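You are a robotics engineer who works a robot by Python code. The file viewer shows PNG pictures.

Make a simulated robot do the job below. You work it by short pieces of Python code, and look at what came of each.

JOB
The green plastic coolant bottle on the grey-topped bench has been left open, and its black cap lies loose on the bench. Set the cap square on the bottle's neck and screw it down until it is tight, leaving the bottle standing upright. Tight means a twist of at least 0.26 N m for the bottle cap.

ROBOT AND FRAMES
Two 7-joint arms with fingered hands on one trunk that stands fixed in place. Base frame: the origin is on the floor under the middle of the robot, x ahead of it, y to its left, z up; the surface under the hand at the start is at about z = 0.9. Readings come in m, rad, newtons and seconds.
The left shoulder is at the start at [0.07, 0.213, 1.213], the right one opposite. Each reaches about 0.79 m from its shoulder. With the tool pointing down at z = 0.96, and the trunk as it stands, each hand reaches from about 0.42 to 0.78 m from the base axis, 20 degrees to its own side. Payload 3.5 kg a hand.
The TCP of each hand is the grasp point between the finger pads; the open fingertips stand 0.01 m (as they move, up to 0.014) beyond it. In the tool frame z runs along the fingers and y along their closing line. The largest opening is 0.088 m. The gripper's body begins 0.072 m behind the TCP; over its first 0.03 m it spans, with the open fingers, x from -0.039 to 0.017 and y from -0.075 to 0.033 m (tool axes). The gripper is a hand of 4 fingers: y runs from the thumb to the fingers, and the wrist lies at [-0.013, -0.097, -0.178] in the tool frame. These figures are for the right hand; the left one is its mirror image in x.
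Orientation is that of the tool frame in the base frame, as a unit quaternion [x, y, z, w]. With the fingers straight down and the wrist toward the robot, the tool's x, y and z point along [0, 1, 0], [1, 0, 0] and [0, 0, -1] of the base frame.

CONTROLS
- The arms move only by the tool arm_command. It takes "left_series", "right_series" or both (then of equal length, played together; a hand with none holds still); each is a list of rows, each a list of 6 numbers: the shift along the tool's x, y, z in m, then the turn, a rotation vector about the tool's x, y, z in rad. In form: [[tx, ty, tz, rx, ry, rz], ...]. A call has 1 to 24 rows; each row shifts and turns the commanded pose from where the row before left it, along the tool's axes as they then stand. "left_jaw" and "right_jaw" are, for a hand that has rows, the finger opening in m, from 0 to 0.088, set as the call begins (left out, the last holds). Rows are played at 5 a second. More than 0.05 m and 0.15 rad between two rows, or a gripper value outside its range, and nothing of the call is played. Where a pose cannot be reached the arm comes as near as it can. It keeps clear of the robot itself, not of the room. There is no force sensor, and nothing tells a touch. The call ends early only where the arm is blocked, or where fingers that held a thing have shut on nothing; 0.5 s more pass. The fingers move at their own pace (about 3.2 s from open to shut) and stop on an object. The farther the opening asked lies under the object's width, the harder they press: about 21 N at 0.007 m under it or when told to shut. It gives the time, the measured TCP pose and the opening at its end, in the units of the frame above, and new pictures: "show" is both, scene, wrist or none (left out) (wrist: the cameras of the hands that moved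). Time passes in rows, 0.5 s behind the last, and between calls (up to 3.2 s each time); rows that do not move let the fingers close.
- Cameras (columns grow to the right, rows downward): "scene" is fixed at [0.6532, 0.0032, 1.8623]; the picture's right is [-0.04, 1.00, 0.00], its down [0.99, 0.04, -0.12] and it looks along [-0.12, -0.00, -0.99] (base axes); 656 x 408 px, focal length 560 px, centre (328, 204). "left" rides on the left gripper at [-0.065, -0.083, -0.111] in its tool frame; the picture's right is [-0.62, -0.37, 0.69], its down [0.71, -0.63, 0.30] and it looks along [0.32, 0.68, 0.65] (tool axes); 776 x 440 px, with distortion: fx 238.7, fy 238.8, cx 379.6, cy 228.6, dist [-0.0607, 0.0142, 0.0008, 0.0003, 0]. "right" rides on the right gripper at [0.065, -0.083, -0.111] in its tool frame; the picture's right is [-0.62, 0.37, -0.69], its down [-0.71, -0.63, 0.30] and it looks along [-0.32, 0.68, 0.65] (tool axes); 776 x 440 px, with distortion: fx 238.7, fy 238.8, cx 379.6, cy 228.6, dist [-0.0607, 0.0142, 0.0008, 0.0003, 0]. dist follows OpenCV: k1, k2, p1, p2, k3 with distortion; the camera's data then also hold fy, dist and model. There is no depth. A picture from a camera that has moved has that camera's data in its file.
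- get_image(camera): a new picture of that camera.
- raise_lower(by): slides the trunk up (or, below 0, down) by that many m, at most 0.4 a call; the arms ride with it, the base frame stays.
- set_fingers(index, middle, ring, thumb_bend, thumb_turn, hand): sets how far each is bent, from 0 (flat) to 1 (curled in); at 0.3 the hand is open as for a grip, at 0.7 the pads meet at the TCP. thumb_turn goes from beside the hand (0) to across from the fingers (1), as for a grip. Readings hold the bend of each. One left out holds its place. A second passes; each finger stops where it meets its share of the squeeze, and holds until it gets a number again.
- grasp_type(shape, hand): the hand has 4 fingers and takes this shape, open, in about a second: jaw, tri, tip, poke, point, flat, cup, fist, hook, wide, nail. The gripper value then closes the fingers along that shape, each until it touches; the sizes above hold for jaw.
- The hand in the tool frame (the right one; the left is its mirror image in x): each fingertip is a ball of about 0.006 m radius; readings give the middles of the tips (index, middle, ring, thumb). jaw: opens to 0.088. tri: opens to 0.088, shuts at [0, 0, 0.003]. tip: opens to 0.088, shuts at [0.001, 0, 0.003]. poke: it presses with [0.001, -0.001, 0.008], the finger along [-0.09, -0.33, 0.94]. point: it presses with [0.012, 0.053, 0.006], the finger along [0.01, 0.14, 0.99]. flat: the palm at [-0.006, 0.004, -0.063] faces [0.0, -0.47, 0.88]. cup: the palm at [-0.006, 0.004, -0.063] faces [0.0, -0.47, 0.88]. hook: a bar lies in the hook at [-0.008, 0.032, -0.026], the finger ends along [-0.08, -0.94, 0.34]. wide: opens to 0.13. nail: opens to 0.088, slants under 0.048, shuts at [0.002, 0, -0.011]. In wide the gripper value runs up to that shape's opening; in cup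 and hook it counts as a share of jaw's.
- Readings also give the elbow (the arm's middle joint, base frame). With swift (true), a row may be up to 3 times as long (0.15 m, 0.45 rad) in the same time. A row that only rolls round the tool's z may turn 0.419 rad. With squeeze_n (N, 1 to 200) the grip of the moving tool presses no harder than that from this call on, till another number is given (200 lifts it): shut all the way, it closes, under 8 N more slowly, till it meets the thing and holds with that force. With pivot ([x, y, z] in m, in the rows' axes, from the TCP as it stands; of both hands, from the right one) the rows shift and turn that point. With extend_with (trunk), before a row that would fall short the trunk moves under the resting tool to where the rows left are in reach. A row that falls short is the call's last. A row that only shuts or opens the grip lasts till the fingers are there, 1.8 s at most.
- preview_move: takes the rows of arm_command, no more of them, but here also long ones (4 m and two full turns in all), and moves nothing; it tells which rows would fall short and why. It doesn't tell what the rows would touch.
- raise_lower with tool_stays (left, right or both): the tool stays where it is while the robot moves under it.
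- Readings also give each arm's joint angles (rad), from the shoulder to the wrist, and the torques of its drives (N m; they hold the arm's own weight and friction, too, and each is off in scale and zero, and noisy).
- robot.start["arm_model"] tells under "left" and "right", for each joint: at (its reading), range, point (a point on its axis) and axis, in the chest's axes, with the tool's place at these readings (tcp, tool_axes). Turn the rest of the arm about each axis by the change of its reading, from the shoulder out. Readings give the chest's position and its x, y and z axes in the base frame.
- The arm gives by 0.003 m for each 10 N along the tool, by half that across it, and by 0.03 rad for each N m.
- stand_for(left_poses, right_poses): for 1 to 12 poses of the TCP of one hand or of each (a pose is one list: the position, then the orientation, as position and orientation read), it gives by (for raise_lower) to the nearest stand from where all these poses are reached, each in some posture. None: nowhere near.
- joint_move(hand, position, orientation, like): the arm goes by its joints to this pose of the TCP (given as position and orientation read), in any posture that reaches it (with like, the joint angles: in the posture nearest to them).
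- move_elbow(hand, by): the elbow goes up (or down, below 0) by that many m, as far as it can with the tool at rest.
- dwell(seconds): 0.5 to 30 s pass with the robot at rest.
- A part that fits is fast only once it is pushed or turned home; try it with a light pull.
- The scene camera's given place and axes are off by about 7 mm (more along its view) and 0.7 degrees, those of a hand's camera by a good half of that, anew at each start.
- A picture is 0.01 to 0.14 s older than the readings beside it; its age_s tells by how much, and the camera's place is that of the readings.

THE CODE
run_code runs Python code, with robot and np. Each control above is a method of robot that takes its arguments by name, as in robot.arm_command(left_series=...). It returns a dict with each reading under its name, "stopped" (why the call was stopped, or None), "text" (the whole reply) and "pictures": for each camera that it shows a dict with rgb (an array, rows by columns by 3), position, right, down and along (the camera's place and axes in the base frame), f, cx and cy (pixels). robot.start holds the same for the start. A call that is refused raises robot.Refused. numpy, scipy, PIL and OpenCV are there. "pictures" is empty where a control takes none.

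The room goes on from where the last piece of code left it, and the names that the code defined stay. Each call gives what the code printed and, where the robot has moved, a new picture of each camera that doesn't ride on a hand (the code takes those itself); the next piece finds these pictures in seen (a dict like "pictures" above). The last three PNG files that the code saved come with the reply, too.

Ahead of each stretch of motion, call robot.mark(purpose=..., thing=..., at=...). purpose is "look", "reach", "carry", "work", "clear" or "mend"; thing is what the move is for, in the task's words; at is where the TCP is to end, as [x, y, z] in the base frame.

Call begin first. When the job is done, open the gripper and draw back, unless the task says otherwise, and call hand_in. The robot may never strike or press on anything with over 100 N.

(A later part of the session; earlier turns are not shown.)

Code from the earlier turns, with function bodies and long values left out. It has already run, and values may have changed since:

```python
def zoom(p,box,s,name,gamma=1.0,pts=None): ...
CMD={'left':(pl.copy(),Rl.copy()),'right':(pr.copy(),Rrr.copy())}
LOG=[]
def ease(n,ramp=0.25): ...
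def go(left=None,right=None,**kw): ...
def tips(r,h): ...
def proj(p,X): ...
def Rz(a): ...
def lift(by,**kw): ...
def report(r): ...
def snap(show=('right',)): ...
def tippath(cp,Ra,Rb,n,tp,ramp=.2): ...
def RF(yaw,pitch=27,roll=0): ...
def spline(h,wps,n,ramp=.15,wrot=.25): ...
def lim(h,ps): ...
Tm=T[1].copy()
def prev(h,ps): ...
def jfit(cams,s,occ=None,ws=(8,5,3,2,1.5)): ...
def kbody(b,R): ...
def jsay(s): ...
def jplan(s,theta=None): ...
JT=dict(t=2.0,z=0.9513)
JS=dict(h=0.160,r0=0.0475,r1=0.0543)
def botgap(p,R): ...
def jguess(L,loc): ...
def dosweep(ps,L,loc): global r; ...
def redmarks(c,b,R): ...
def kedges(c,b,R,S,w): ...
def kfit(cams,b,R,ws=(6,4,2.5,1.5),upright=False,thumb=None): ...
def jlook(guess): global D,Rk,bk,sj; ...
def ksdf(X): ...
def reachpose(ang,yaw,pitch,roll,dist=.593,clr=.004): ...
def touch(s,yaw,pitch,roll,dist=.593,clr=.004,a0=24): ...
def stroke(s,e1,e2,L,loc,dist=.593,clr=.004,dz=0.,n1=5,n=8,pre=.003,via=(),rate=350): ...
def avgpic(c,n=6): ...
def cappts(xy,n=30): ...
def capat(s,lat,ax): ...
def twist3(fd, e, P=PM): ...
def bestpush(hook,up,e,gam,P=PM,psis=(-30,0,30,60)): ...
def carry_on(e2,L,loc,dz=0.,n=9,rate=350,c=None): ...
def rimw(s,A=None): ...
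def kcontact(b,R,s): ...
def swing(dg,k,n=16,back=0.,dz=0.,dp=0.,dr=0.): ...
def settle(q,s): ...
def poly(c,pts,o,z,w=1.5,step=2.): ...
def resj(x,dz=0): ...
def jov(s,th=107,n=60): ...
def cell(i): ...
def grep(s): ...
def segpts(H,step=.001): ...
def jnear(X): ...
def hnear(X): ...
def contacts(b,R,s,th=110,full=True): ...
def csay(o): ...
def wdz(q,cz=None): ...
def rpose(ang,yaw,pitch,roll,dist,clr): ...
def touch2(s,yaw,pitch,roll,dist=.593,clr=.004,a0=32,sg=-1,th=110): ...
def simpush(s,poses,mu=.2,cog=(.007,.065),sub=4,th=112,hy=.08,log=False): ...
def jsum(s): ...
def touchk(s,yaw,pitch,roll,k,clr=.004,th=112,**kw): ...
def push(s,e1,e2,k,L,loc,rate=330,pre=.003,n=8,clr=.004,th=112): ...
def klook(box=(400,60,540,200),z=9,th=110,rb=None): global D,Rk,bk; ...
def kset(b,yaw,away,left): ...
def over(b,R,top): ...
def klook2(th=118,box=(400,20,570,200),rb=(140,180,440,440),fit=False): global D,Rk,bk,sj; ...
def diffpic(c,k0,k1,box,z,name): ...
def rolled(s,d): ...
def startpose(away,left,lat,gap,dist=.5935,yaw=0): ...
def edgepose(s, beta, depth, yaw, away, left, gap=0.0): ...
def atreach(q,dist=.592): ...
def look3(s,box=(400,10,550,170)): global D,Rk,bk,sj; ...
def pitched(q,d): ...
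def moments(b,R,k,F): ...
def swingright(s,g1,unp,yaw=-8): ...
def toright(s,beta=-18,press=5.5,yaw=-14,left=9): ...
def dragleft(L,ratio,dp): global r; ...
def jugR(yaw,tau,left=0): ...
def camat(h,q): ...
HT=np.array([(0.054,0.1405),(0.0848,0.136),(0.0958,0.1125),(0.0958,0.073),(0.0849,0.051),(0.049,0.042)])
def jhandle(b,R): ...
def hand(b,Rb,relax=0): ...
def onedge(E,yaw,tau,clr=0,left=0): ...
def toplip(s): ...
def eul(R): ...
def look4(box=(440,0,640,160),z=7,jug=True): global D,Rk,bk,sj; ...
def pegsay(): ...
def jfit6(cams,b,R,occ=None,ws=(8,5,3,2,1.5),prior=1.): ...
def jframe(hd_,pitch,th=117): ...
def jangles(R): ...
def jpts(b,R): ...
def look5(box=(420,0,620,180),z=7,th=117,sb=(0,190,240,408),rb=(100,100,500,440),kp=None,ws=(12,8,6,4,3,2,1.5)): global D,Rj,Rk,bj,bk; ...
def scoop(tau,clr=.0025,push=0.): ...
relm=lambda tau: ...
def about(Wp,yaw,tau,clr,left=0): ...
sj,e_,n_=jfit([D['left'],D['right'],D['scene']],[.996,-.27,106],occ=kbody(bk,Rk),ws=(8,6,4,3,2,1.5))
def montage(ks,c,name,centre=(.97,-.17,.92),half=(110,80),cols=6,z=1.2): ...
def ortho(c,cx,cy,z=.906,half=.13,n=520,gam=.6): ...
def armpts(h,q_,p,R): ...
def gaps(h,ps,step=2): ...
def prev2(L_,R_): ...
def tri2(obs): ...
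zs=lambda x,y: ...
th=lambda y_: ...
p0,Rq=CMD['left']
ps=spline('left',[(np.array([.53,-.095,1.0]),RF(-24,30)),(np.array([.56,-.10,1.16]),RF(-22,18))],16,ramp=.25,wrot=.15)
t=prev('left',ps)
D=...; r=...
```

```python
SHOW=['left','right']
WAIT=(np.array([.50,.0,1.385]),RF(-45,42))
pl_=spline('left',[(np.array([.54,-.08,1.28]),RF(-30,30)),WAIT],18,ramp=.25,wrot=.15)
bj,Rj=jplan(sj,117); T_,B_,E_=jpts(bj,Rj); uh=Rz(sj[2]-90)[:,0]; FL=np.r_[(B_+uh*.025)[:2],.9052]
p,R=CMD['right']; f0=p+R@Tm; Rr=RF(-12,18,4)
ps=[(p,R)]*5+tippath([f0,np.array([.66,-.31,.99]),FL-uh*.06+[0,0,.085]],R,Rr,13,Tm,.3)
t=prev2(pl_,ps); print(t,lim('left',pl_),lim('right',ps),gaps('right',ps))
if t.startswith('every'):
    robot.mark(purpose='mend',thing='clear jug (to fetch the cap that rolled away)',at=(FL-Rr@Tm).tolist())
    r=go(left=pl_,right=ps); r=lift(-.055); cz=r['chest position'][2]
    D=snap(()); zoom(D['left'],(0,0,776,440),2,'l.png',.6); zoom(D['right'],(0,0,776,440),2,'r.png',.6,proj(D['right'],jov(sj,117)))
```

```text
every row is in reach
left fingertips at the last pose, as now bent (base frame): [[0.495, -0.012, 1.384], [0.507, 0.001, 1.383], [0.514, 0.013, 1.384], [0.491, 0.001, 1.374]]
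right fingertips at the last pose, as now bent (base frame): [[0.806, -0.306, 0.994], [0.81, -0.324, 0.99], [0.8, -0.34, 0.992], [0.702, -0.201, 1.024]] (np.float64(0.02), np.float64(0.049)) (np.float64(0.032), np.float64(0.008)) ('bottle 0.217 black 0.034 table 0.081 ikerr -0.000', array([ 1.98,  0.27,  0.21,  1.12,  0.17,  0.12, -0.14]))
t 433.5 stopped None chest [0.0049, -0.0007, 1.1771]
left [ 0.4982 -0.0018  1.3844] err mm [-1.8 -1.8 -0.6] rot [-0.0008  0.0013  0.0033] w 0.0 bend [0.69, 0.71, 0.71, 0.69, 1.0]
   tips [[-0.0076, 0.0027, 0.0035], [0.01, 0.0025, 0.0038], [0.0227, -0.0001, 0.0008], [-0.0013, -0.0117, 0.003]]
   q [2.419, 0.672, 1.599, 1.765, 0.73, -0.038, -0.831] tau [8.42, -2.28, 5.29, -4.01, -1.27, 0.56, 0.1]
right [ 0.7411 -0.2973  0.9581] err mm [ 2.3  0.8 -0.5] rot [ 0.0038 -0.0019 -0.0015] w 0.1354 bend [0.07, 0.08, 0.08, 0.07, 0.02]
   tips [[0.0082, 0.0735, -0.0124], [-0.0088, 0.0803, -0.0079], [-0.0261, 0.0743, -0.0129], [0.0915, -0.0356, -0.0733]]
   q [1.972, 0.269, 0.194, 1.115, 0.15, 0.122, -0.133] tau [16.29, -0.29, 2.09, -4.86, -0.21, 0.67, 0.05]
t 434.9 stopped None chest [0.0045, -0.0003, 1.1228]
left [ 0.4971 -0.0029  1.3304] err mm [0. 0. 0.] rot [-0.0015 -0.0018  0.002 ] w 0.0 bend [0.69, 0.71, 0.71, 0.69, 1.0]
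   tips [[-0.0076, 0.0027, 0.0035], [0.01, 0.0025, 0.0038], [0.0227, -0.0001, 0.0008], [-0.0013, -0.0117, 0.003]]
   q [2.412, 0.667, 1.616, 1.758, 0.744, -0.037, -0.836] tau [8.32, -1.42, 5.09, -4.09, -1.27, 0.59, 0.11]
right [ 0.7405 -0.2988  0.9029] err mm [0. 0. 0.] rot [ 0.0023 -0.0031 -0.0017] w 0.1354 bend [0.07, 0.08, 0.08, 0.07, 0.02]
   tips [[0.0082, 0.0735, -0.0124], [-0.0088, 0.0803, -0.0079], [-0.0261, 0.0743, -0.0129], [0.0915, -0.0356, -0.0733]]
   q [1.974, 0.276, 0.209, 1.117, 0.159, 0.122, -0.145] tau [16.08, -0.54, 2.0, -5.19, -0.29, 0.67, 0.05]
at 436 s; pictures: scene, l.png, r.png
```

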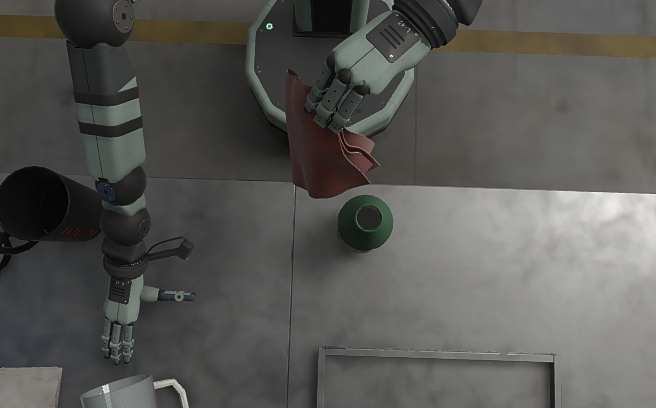

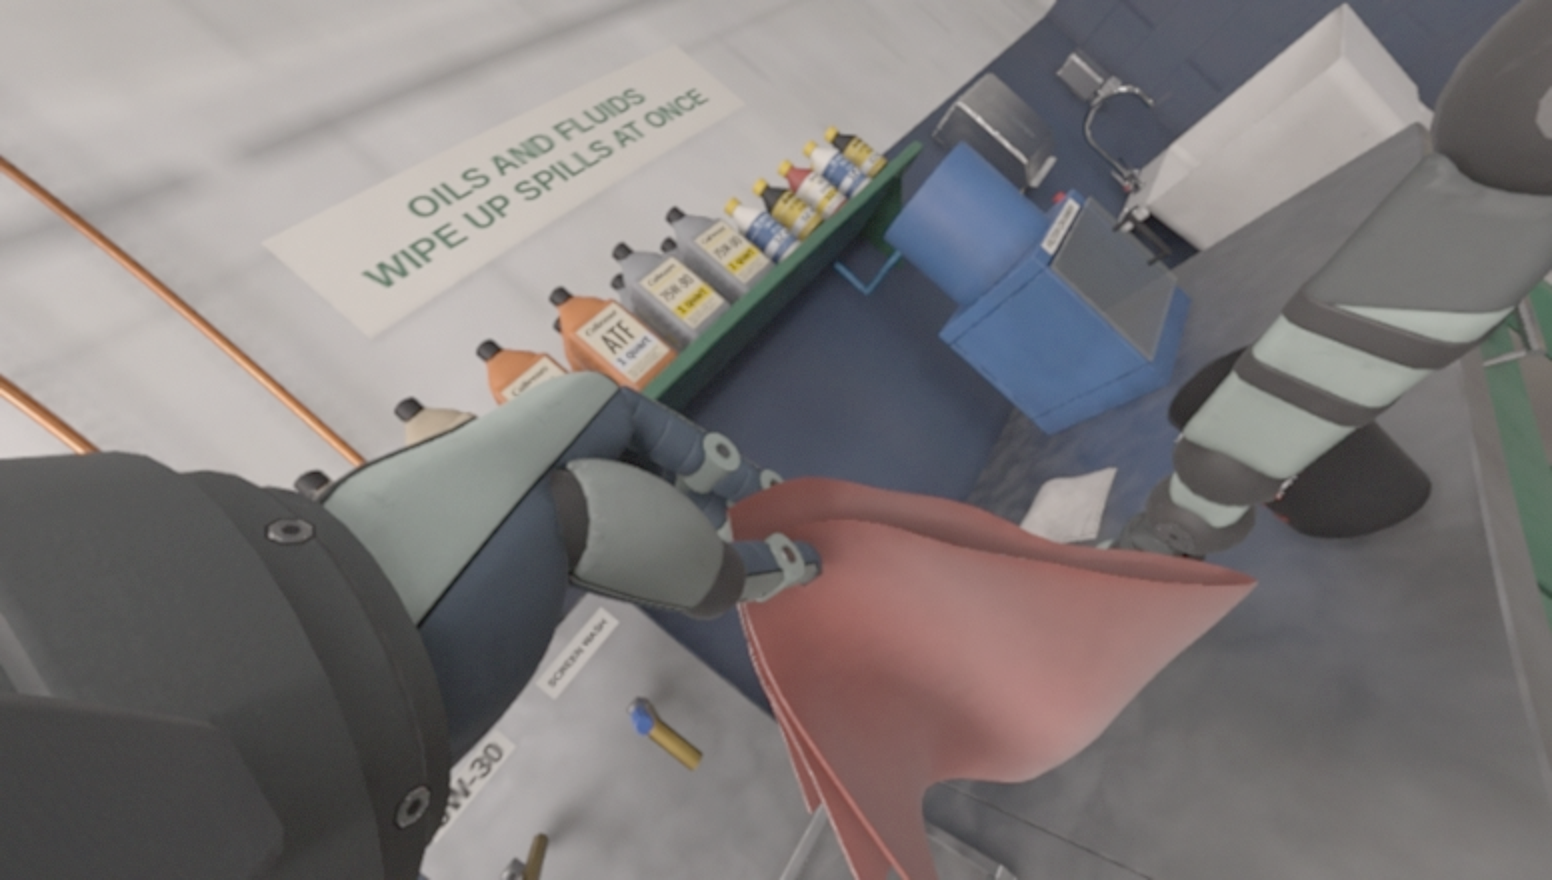

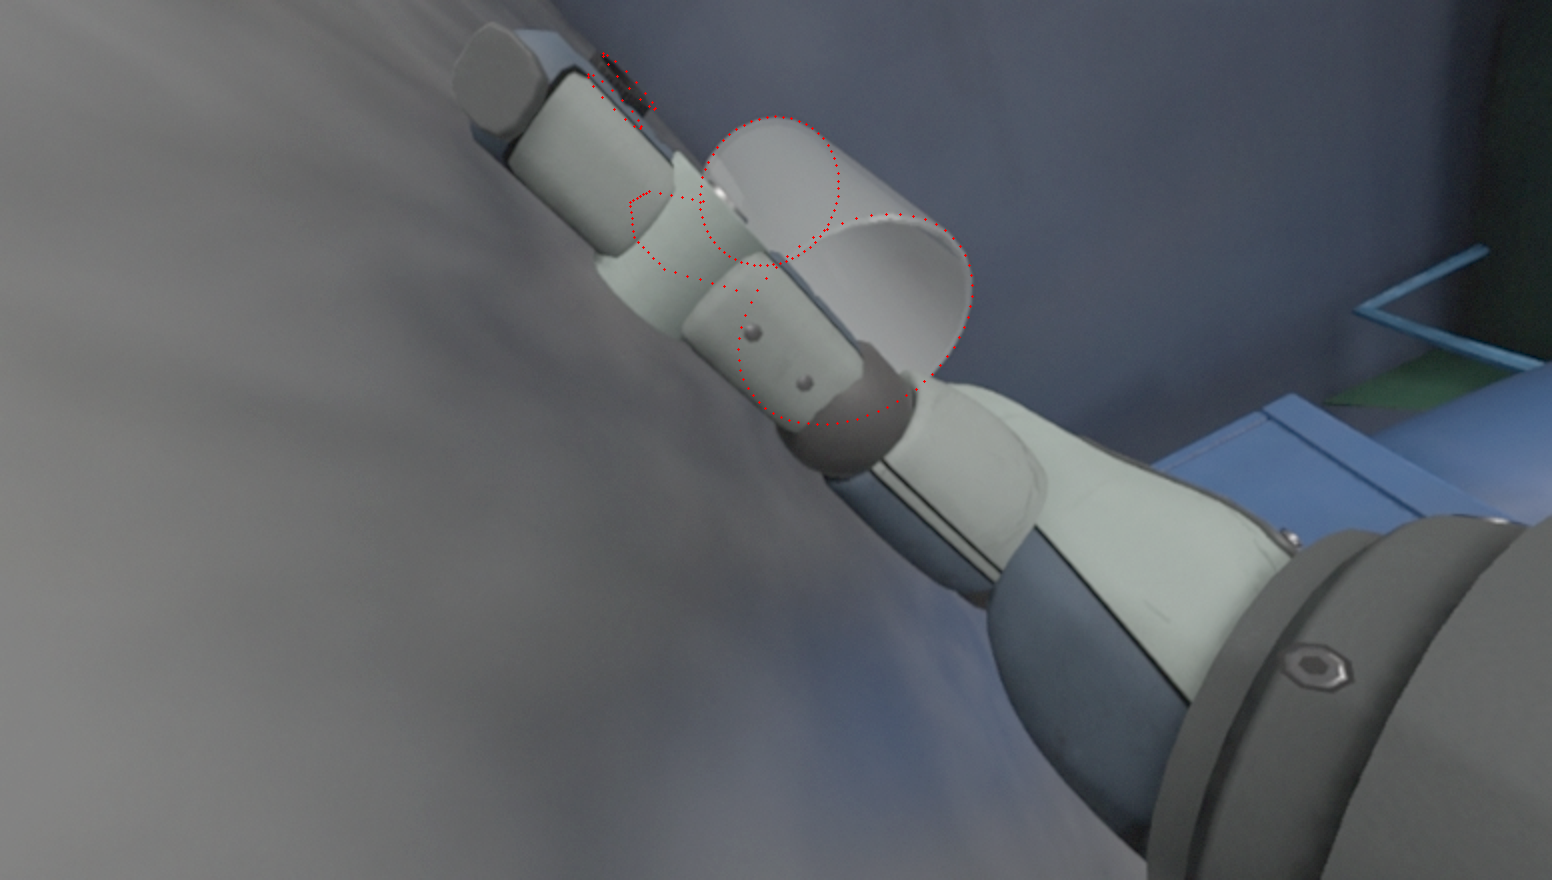

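```python
SHOW=['right']
p,R=CMD['right']; f0=p+R@Tm; Rr=RF(-8,18,3); Re=RF(-18,16,5)
a_=tippath([f0,FL-uh*.012+[0,0,.02],FL],R,Rr,6,Tm,.3); b_=tippath([FL,np.array([.76,-.295,.9052]),np.array([.62,-.16,.9052])],Rr,Re,18,Tm,.2); ps=a_+b_
pv=FL+uh*.14
for q in b_:
    f_=q[0]+q[1]@Tm; d=pv-f_; pv=f_+d/np.linalg.norm(d)*.14
print('base',pv,np.degrees(np.arctan2(d[1],d[0])))
t=prev('right',ps); print(t,lim('right',ps),gaps('right',ps))
if t.startswith('every'):
    robot.mark(purpose='mend',thing='clear jug (to fetch the cap that rolled away)',at=ps[-1][0].tolist())
    r=go(right=ps); D=snap(())
    sj,e_,n_=jfit([D['right'],D['scene']],[pv[0],pv[1],90+np.degrees(np.arctan2(d[1],d[0]))],ws=(20,14,10,8,6,4,3,2,1.5)); print(jsay(sj),e_,n_)
    zoom(D['scene'],(60,160,400,408),4,'s.png',.6,proj(D['scene'],jov(sj,117)))
```

```text
base [ 0.7434 -0.2261  0.9052] -28.168189544760967
every row is in reach
 (np.float64(0.021), np.float64(0.017)) ('bottle 0.089 black 0.035 table -0.002 ikerr -0.000', array([ 2.18, -0.04,  0.54,  1.96,  0.88,  0.56,  0.67]))
t 441.4 stopped None chest [0.003, 0.0016, 1.1213]
right [ 0.5536 -0.1257  0.8763] err mm [ 0.5  0.4 -0. ] rot [-0.0025 -0.0102 -0.0002] w 0.1354 bend [0.01, 0.06, 0.07, 0.07, 0.02]
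   tips [[0.0112, 0.0795, -0.0178], [-0.0096, 0.0824, -0.0086], [-0.0266, 0.0754, -0.0133], [0.0915, -0.0356, -0.0733]]
   q [2.157, -0.014, 0.565, 1.948, 0.92, 0.579, 0.66] tau [11.25, 2.45, 2.79, -1.76, 0.19, 0.32, 0.0]
('base', array([ 0.7617, -0.2086]), 'gam 73.3', 'mouth', array([ 0.6086, -0.1626]), 'near rim', array([ 0.593 , -0.2146])) 0.8 [92, 68]
at 442 s; pictures: scene, s.png
```

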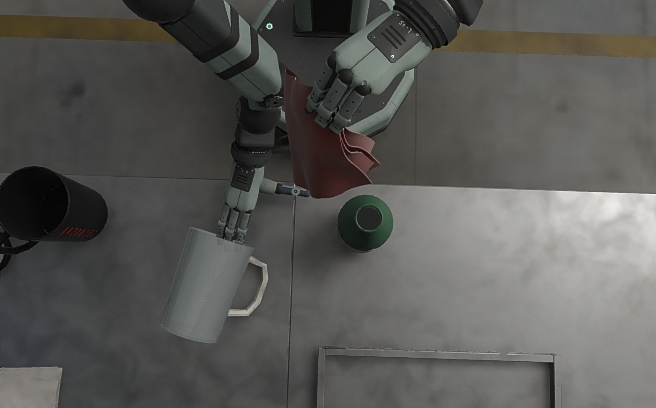

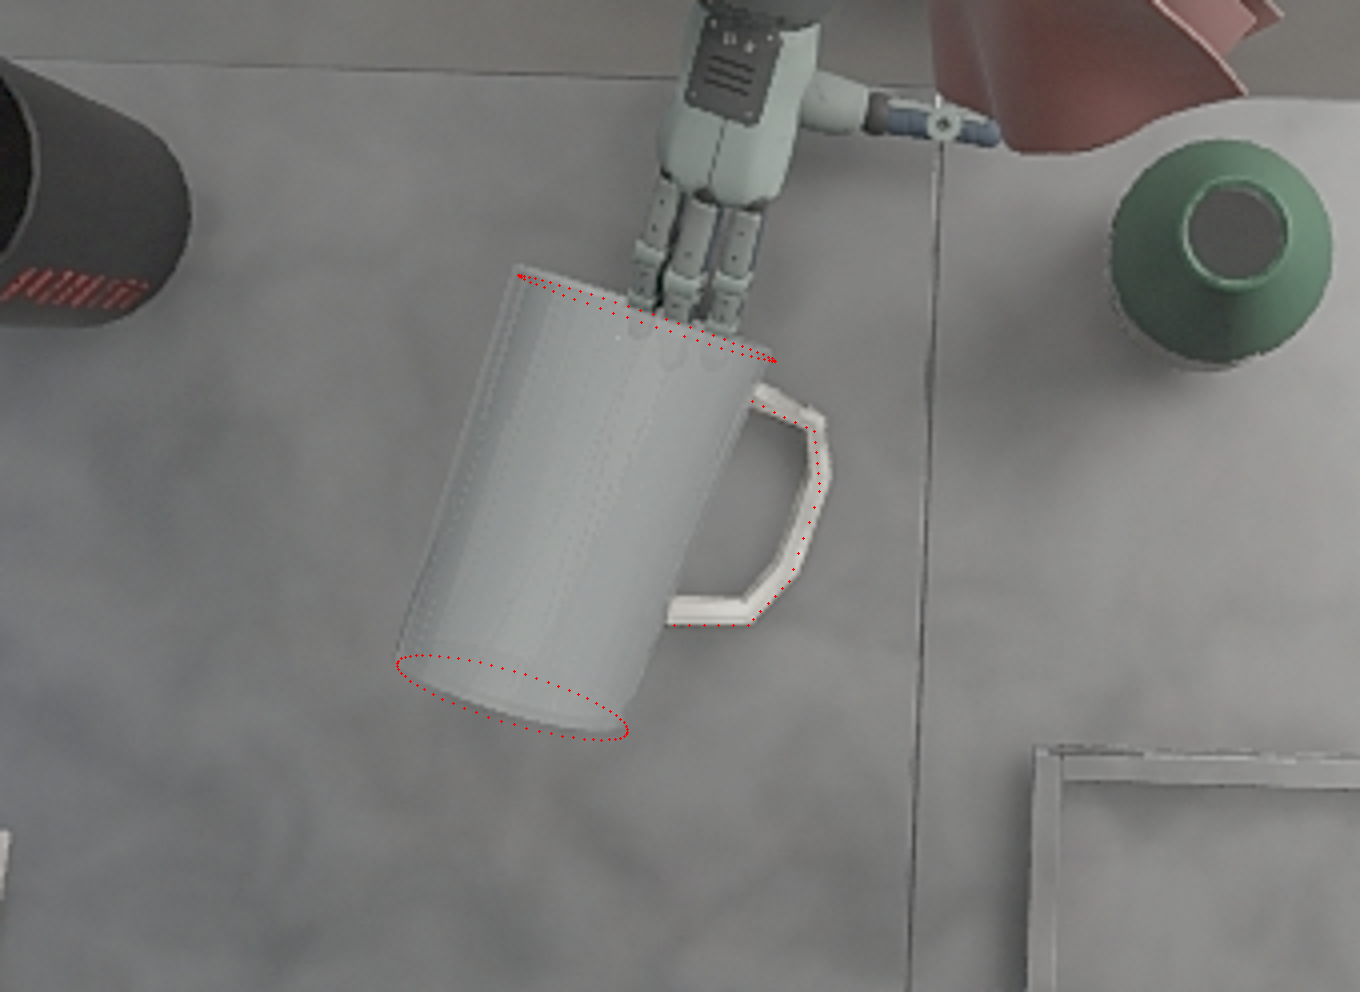

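```python
TF=np.array([[0.0082,0.0735,-0.0124],[-0.0088,0.0803,-0.0079],[-0.0261,0.0743,-0.0129]]); Bc=np.array([.760,-.208,.946])
def pusher(hb,yaw,gap=0.,ax=.10):
    R=RF(yaw,18,3); n=Rz(hb-90)[:,0]; pt=Bc+Rz(hb)[:,0]*ax-n*(.0518+.006+gap); T_=TF@R.T; w=np.exp((T_@n)/.002); w/=w.sum(); return pt-w@T_,R
p,R=CMD['right']; f0=p+R@Tm; q1=pusher(163,22,.012); f1=q1[0]+q1[1]@Tm
a_=spline('right',[(p+[-.004,0,.014],R),(np.array([.562,-.16,.935])-RF(-10,17,4)@Tm,RF(-10,17,4)),(np.array([.558,-.235,.946])-RF(8,18,3)@Tm,RF(8,18,3)),(np.array([.60,-.265,.946])-RF(17,18,3)@Tm,RF(17,18,3)),q1],18,ramp=.15,wrot=.12)
b_=[pusher(163+(52-163)*s,22-6*s) for s in np.r_[0,ease(20,.2)]]
bj,Rj=jplan(sj,117)
def jgap(q,b,R):
    X=q[0]+np.vstack([TF,TF*.5+np.array([-.004,.012,-.025]),[[.0915,-.0356,-.0733]]])@q[1].T; X=(X-b)@R; return np.linalg.norm(X-jnear(X),axis=1).min()-.008
print([round(jgap(q,bj,Rj),3) for q in a_])
print(prev('right',a_),lim('right',a_),gaps('right',a_+b_,1))
```

```text
[np.float64(-0.002), np.float64(0.007), np.float64(0.017), np.float64(0.032), np.float64(0.044), np.float64(0.044), np.float64(0.038), np.float64(0.031), np.float64(0.027), np.float64(0.03), np.float64(0.035), np.float64(0.034), np.float64(0.031), np.float64(0.027), np.float64(0.021), np.float64(0.015), np.float64(0.012), np.float64(0.011)]
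every row is in reach
 (np.float64(0.025), np.float64(0.064)) ('bottle 0.061 black 0.022 table 0.004 ikerr -0.000', array([ 1.96,  0.24,  0.64,  1.29,  0.2 ,  0.17, -0.6 ]))
at 442 s; pictures: scene
```

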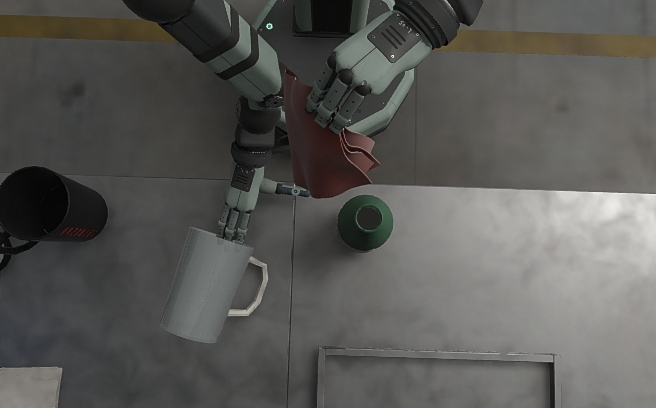

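```python
robot.mark(purpose='mend',thing='clear jug (to fetch the cap that rolled away)',at=b_[-1][0].tolist())
r=go(right=a_); t=prev('right',b_); print(t,lim('right',b_))
if t.startswith('every') and not r['stopped']:
    r=go(right=b_); D=snap(())
    sj,e_,n_=jfit([D['right'],D['scene']],[Bc[0],Bc[1],52-90],ws=(20,14,10,8,6,4,3,2,1.5)); print(jsay(sj),e_,n_)
    zoom(D['scene'],(60,160,400,408),4,'s.png',.6,proj(D['scene'],jov(sj,117)))
```

```text
t 445.8 stopped None chest [0.0041, -0.0003, 1.1235]
right [ 0.5845 -0.2763  0.9103] err mm [-0.4 -0.3 -0.9] rot [ 0.0097 -0.0035 -0.0029] w 0.135 bend [0.07, 0.08, 0.08, 0.06, 0.02]
   tips [[0.0075, 0.0739, -0.0132], [-0.0086, 0.0802, -0.0073], [-0.0266, 0.0741, -0.0126], [0.0905, -0.036, -0.0741]]
   q [2.297, 0.85, 0.248, 1.789, -0.127, 0.087, -1.066] tau [10.84, -4.53, 5.23, -2.49, -1.1, 0.39, 0.01]
every row is in reach
 (np.float64(0.017), np.float64(0.007))
t 450.5 stopped None chest [0.0037, 0.0013, 1.1239]
right [ 0.7056 -0.0864  0.9112] err mm [ 1.4 -1.1 -1. ] rot [ 0.0055 -0.0041  0.0057] w 0.1349 bend [0.05, 0.08, 0.08, 0.06, 0.02]
   tips [[0.0095, 0.0748, -0.0139], [-0.0086, 0.0802, -0.0073], [-0.0266, 0.0741, -0.0126], [0.0905, -0.036, -0.0741]]
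   q [1.962, 0.225, 0.6, 1.288, 0.164, 0.175, -0.567] tau [15.79, 0.17, 4.39, -4.19, -0.61, 0.52, 0.05]
('base', array([ 0.7061, -0.168 ]), 'gam -70.6', 'mouth', array([ 0.857, -0.115]), 'near rim', array([ 0.839 , -0.0638])) 0.56 [10, 21]
at 450 s; pictures: scene, s.png
```

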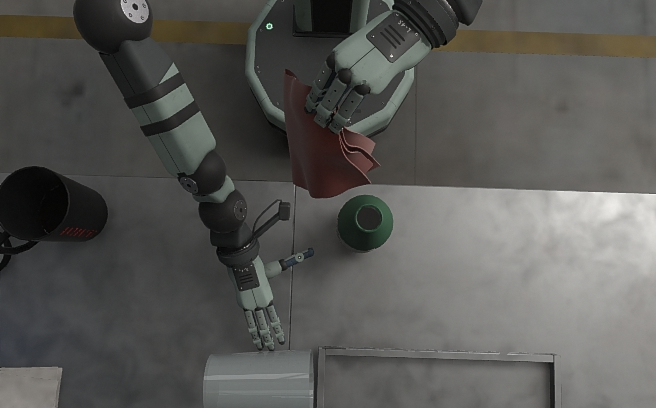

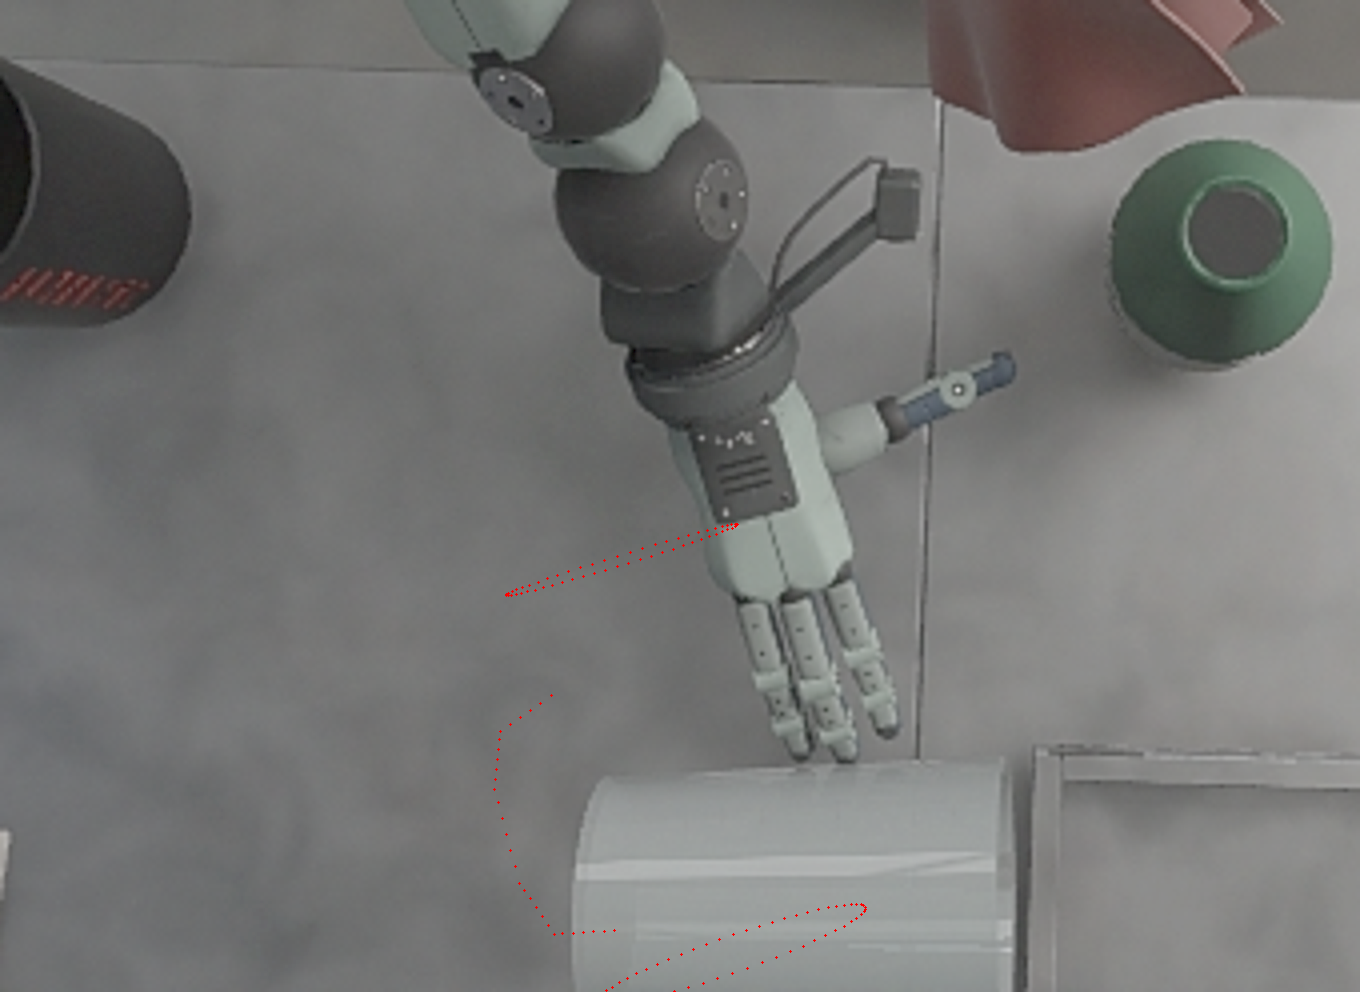

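```python
import inspect
D=snap(())
print(type(D), D.keys() if hasattr(D,'keys') else None)
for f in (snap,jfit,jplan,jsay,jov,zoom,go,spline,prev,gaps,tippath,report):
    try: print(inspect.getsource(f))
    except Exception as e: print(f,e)
```

```text
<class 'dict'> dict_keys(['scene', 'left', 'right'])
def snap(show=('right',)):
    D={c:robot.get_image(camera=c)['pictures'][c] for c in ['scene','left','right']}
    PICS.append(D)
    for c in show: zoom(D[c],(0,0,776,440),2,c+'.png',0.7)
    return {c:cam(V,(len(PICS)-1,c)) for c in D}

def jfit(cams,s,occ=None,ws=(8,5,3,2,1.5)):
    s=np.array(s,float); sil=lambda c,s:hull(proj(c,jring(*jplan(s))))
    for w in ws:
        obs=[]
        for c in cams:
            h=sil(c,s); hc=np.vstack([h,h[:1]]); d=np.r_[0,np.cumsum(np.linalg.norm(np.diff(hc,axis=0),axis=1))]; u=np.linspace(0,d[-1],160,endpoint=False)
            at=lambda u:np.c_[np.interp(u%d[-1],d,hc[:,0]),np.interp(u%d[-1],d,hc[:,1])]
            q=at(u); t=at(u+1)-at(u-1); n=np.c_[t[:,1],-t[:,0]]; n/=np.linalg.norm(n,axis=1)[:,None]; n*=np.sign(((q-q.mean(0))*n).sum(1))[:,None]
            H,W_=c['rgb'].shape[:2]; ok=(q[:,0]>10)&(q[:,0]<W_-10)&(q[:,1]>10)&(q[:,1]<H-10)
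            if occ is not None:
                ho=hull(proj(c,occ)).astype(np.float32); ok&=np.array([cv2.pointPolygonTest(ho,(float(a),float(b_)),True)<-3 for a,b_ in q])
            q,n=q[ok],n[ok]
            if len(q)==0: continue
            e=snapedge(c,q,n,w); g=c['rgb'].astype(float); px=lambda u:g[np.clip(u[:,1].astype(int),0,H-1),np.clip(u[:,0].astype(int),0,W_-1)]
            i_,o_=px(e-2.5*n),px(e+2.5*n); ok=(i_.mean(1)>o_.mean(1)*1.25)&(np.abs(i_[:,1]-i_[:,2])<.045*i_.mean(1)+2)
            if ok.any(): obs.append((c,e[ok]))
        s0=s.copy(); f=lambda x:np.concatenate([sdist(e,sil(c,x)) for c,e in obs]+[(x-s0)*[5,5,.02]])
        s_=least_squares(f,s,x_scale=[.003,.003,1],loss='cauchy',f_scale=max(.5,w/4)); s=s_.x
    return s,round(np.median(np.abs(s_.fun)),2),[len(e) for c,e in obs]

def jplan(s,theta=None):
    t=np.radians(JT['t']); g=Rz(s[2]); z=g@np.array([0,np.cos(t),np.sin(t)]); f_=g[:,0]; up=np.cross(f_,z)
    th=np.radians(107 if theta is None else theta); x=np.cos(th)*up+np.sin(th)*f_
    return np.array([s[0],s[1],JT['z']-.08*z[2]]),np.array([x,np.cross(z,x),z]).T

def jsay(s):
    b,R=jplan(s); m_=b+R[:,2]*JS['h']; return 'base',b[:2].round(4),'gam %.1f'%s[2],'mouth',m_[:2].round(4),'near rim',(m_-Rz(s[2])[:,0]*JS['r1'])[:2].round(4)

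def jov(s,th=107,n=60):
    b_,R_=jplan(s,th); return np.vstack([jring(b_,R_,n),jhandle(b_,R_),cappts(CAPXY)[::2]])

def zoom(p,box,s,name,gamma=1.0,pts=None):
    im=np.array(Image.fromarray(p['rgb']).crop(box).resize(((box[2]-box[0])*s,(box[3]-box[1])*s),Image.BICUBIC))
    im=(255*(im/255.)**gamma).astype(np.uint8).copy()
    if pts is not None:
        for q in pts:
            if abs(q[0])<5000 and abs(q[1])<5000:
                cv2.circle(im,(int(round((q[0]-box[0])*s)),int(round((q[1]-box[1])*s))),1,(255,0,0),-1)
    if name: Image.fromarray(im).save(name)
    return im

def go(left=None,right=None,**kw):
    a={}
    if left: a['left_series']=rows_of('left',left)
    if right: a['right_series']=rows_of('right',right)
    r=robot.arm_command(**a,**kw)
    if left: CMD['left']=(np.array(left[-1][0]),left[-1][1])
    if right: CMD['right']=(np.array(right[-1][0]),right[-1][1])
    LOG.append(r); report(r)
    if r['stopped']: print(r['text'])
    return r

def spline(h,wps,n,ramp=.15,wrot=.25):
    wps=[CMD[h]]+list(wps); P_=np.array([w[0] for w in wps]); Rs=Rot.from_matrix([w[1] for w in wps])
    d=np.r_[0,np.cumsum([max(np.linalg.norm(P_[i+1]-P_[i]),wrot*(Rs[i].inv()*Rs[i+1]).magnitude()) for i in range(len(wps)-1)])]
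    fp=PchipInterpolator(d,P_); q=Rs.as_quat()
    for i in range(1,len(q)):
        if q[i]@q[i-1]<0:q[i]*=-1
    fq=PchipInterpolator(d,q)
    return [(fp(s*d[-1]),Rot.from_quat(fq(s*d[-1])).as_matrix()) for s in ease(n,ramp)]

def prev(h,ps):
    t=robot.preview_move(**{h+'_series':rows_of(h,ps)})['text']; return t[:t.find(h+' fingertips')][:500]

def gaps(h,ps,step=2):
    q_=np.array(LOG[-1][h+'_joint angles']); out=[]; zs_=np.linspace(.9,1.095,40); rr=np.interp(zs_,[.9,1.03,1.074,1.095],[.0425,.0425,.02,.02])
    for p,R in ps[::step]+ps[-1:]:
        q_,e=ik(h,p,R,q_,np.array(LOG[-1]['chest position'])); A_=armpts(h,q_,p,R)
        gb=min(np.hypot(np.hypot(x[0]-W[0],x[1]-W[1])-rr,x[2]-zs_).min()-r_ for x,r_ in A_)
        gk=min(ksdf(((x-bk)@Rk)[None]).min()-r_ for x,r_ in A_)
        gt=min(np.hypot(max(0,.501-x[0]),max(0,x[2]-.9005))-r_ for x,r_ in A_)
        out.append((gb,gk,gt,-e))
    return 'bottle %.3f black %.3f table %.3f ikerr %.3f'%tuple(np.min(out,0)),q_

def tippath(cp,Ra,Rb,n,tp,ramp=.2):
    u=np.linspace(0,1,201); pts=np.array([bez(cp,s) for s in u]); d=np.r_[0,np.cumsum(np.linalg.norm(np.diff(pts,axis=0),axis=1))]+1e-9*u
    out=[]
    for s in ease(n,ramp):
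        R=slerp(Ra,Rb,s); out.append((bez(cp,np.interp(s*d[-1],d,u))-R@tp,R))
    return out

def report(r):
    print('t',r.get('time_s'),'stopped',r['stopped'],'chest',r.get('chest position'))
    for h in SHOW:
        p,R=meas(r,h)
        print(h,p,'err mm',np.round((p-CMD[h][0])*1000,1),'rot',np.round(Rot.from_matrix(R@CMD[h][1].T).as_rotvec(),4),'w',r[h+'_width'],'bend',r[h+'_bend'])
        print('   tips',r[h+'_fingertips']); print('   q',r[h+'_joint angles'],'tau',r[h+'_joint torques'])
at 450 s; pictures: none, as the robot has not moved
```

```python
sj,res,nn=jfit([D['right'],D['scene']],[.835,-.18,2]); print(sj,res,nn,jsay(sj))
zoom(D['scene'],(0,0,656,408),2,'a.png',0.7,proj(D['scene'],jov(sj)))
zoom(D['right'],(0,0,776,440),2,'b.png',0.7,proj(D['right'],jov(sj)))
zoom(D['left'],(0,0,776,440),2,'c.png',0.7)
r=LOG[-1]; SHOW=['left','right']; report(r)
```

```text
[ 0.8404 -0.1676  3.1653] 0.49 [60, 74] ('base', array([ 0.8404, -0.1676]), 'gam 3.2', 'mouth', array([ 0.8315, -0.0079]), 'near rim', array([ 0.7773, -0.0109]))
t 450.5 stopped None chest [0.0037, 0.0013, 1.1239]
left [ 0.4974 -0.002   1.3296] err mm [ 0.3  0.9 -0.8] rot [-0.0025  0.0006  0.003 ] w 0.0 bend [0.69, 0.71, 0.71, 0.69, 1.0]
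   tips [[-0.0076, 0.0027, 0.0035], [0.01, 0.0025, 0.0038], [0.0227, -0.0001, 0.0008], [-0.0013, -0.0117, 0.003]]
   q [2.41, 0.668, 1.614, 1.763, 0.742, -0.035, -0.836] tau [8.75, -1.85, 5.66, -4.25, -1.17, 0.46, 0.12]
right [ 0.7056 -0.0864  0.9112] err mm [ 1.4 -1.1 -1. ] rot [ 0.0055 -0.0041  0.0057] w 0.1349 bend [0.05, 0.08, 0.08, 0.06, 0.02]
   tips [[0.0095, 0.0748, -0.0139], [-0.0086, 0.0802, -0.0073], [-0.0266, 0.0741, -0.0126], [0.0905, -0.036, -0.0741]]
   q [1.962, 0.225, 0.6, 1.288, 0.164, 0.175, -0.567] tau [15.79, 0.17, 4.39, -4.19, -0.61, 0.52, 0.05]
at 450 s; pictures: a.png, b.png, c.png
```

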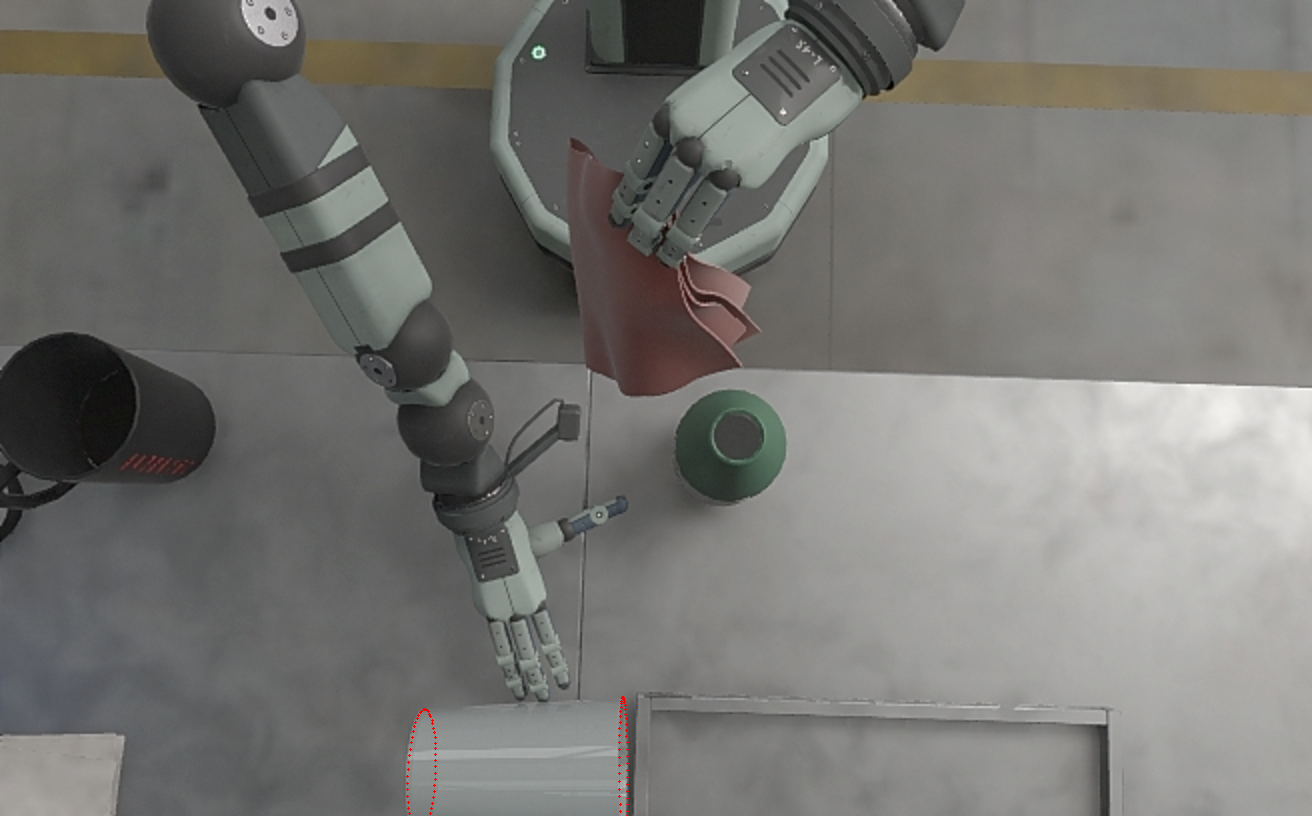

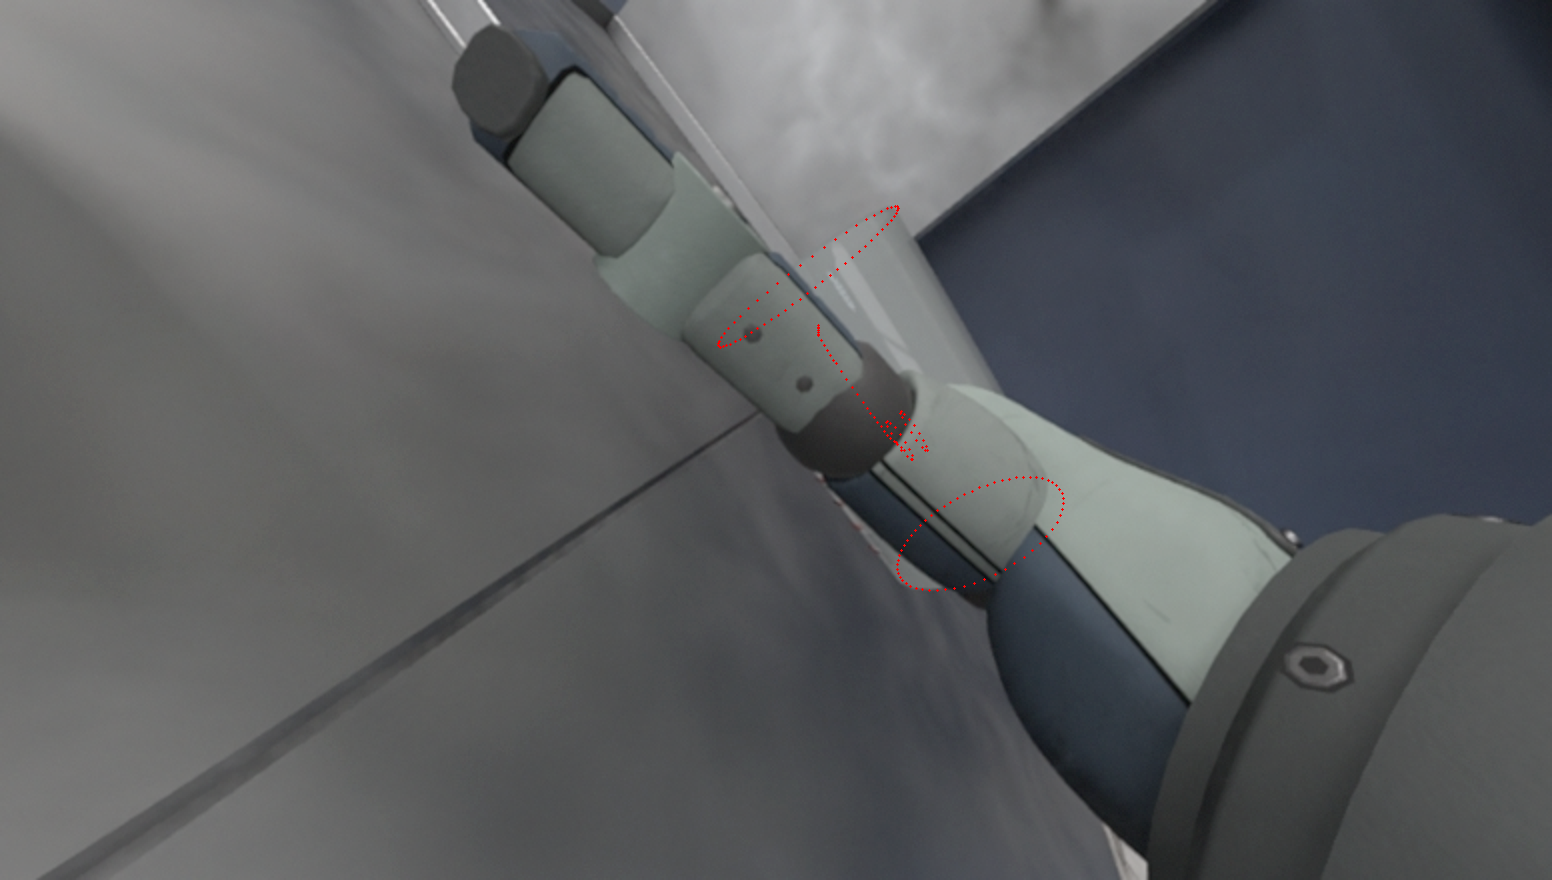

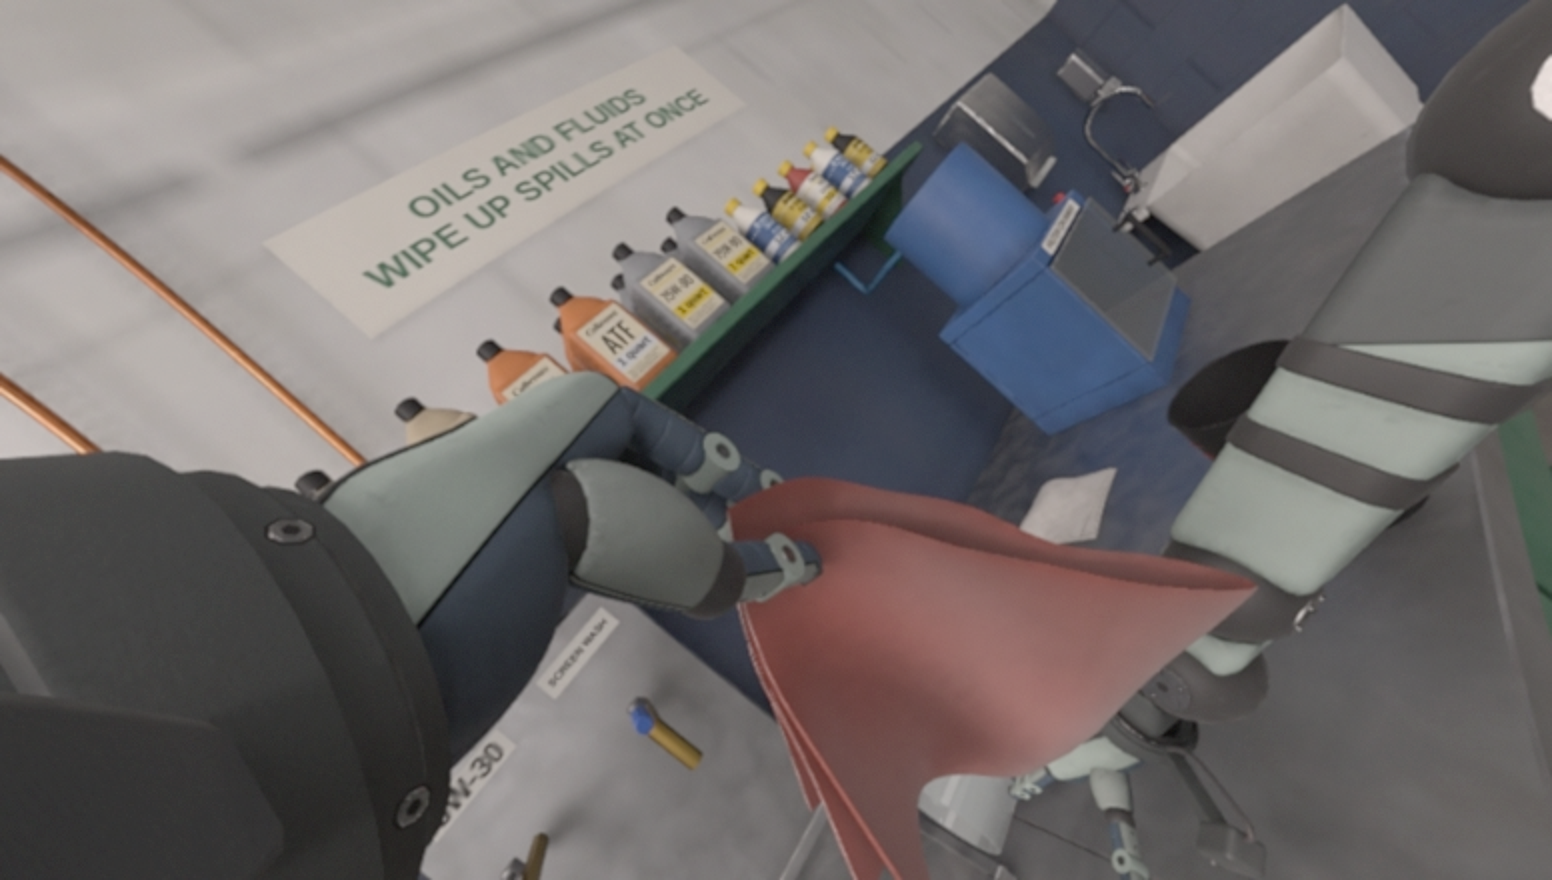

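```python
print('chest z range seen',min(l['chest position'][2] for l in LOG),max(l['chest position'][2] for l in LOG))
cs=np.array([l['chest position'] for l in LOG]); 
for z in np.unique(cs[:,2].round(2)): print(z,cs[np.abs(cs[:,2]-z)<.006].mean(0).round(4))
for i,l in enumerate(LOG):
    for h in ('left','right'):
        if l[h+'_bend'][4]>.9 and l[h+'_width']>.07 and (i==0 or abs(l[h+'_width']-LOG[i-1][h+'_width'])>.001): print(i,h,l[h+'_width'],l[h+'_bend'],l[h+'_fingertips'])
for h in ('left','right'): print([j['range'] for j in robot.start['arm_model'][h]['joints']] if 'joints' in robot.start['arm_model'][h] else robot.start['arm_model'][h])
print(JS,JT,HT)
```

```text
chest z range seen 1.0187 1.2141
1.02 [0.004  0.0001 1.0223]
1.07 [0.0053 0.     1.0729]
1.12 [0.0038 0.0006 1.1229]
1.18 [ 0.0046 -0.0012  1.1782]
1.2 [0.0072 0.0004 1.1968]
1.21 [ 0.0041 -0.0005  1.2125]
0 left 0.0741 [0.36, 0.38, 0.95, 0.38, 0.98] [[-0.0068, 0.0387, 0.0048], [0.0072, 0.0407, 0.0034], [0.0214, -0.0059, -0.0477], [0.0, -0.041, 0.0027]]
0 right 0.1296 [0.13, 0.15, 0.12, 0.0, 1.0] [[0.0052, 0.0709, -0.0123], [-0.0094, 0.0705, -0.0113], [-0.0227, 0.0707, -0.014], [-0.0005, -0.0707, -0.0135]]
2 right 0.0766 [0.35, 0.37, 0.37, 0.35, 0.98] [[0.0053, 0.0439, 0.0033], [-0.0103, 0.0428, 0.0023], [-0.023, 0.0431, -0.0001], [-0.0003, -0.0469, 0.0014]]
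3 right 0.0781 [0.33, 0.37, 0.37, 0.35, 0.99] [[0.0052, 0.0462, 0.0024], [-0.0096, 0.0426, 0.0037], [-0.0244, 0.0417, 0.0009], [-0.002, -0.0478, 0.0019]]
5 right 0.1255 [0.15, 0.17, 0.15, 0.0, 1.0] [[0.0051, 0.0677, -0.0104], [-0.0099, 0.0676, -0.0089], [-0.0237, 0.0676, -0.0123], [0.0001, -0.0684, -0.0117]]
79 right 0.0864 [0.3, 0.29, 0.28, 0.34, 0.91] [[0.0048, 0.0498, 0.002], [-0.0086, 0.0519, 0.0033], [-0.023, 0.0534, -0.0012], [0.0078, -0.0521, 0.0008]]
{'at': [2.77839, 0.57299, 0.6353, 1.76016, 0.89745, -0.34837, -0.4859], 'range': [[-1.15192, 2.96706], [-0.40143, 2.56563], [-2.56563, 2.56563], [0.03491, 2.51327], [-1.46608, 1.46608], [-2.00713, 2.00713], [-3.00197, 3.00197]], 'point': [[0.0668, 0.1454, 0.0003], [0.0668, 0.2129, 0.0003], [0.0931, 0.2609, 0.0699], [0.1794, 0.3585, 0.2328], [0.3688, 0.24, 0.2262], [0.4273, 0.2516, 0.1854], [0.4606, 0.2516, 0.1416]], 'axis': [[0.0, -1.0, 0.0], [-0.9357, 0.0, 0.3528], [-0.2964, -0.5422, -0.7862], [0.4013, 0.6763, -0.6177], [0.4542, 0.4387, 0.7754], [0.3715, -0.8843, 0.2827], [-0.606, -0.0003, 0.7954]], 'slides': [False, False, False, False, False, False, False], 'tcp': [0.5251, 0.239, 0.0081], 'tool_axes': [[0.0, 1.0, 0.0004], [1.0, 0.0, 0.0053], [0.0053, 0.0004, -1.0]]}
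{'at': [2.92849, 0.56426, 0.5332, 1.85546, 0.84334, -0.40527, -0.44227], 'range': [[-1.15192, 2.96706], [-0.40143, 2.56563], [-2.56563, 2.56563], [0.03491, 2.51327], [-1.46608, 1.46608], [-2.00713, 2.00713], [-3.00197, 3.00197]], 'point': [[0.0668, -0.1454, 0.0003], [0.0668, -0.2129, 0.0003], [0.0825, -0.2602, 0.0735], [0.1449, -0.3583, 0.2467], [0.3374, -0.245, 0.2371], [0.3981, -0.2573, 0.1999], [0.4314, -0.2573, 0.1561]], 'axis': [[0.0, -1.0, 0.0], [0.9779, 0.0, -0.209], [0.1766, -0.5348, 0.8263], [-0.4008, 0.7277, 0.5566], [-0.422, 0.3926, -0.8172], [-0.3409, -0.9039, -0.2583], [0.6057, -0.0011, -0.7957]], 'slides': [False, False, False, False, False, False, False], 'tcp': [0.4959, -0.2449, 0.0225], 'tool_axes': [[0.0004, 1.0, -0.001], [1.0, -0.0004, 0.0049], [0.0049, -0.001, -1.0]]}
{'h': 0.16, 'r0': 0.0475, 'r1': 0.0543} {'t': 2.0, 'z': 0.9513} [[0.054  0.1405]
 [0.0848 0.136 ]
 [0.0958 0.1125]
 [0.0958 0.073 ]
 [0.0849 0.051 ]
 [0.049  0.042 ]]
at 450 s; pictures: none, as the robot has not moved
```

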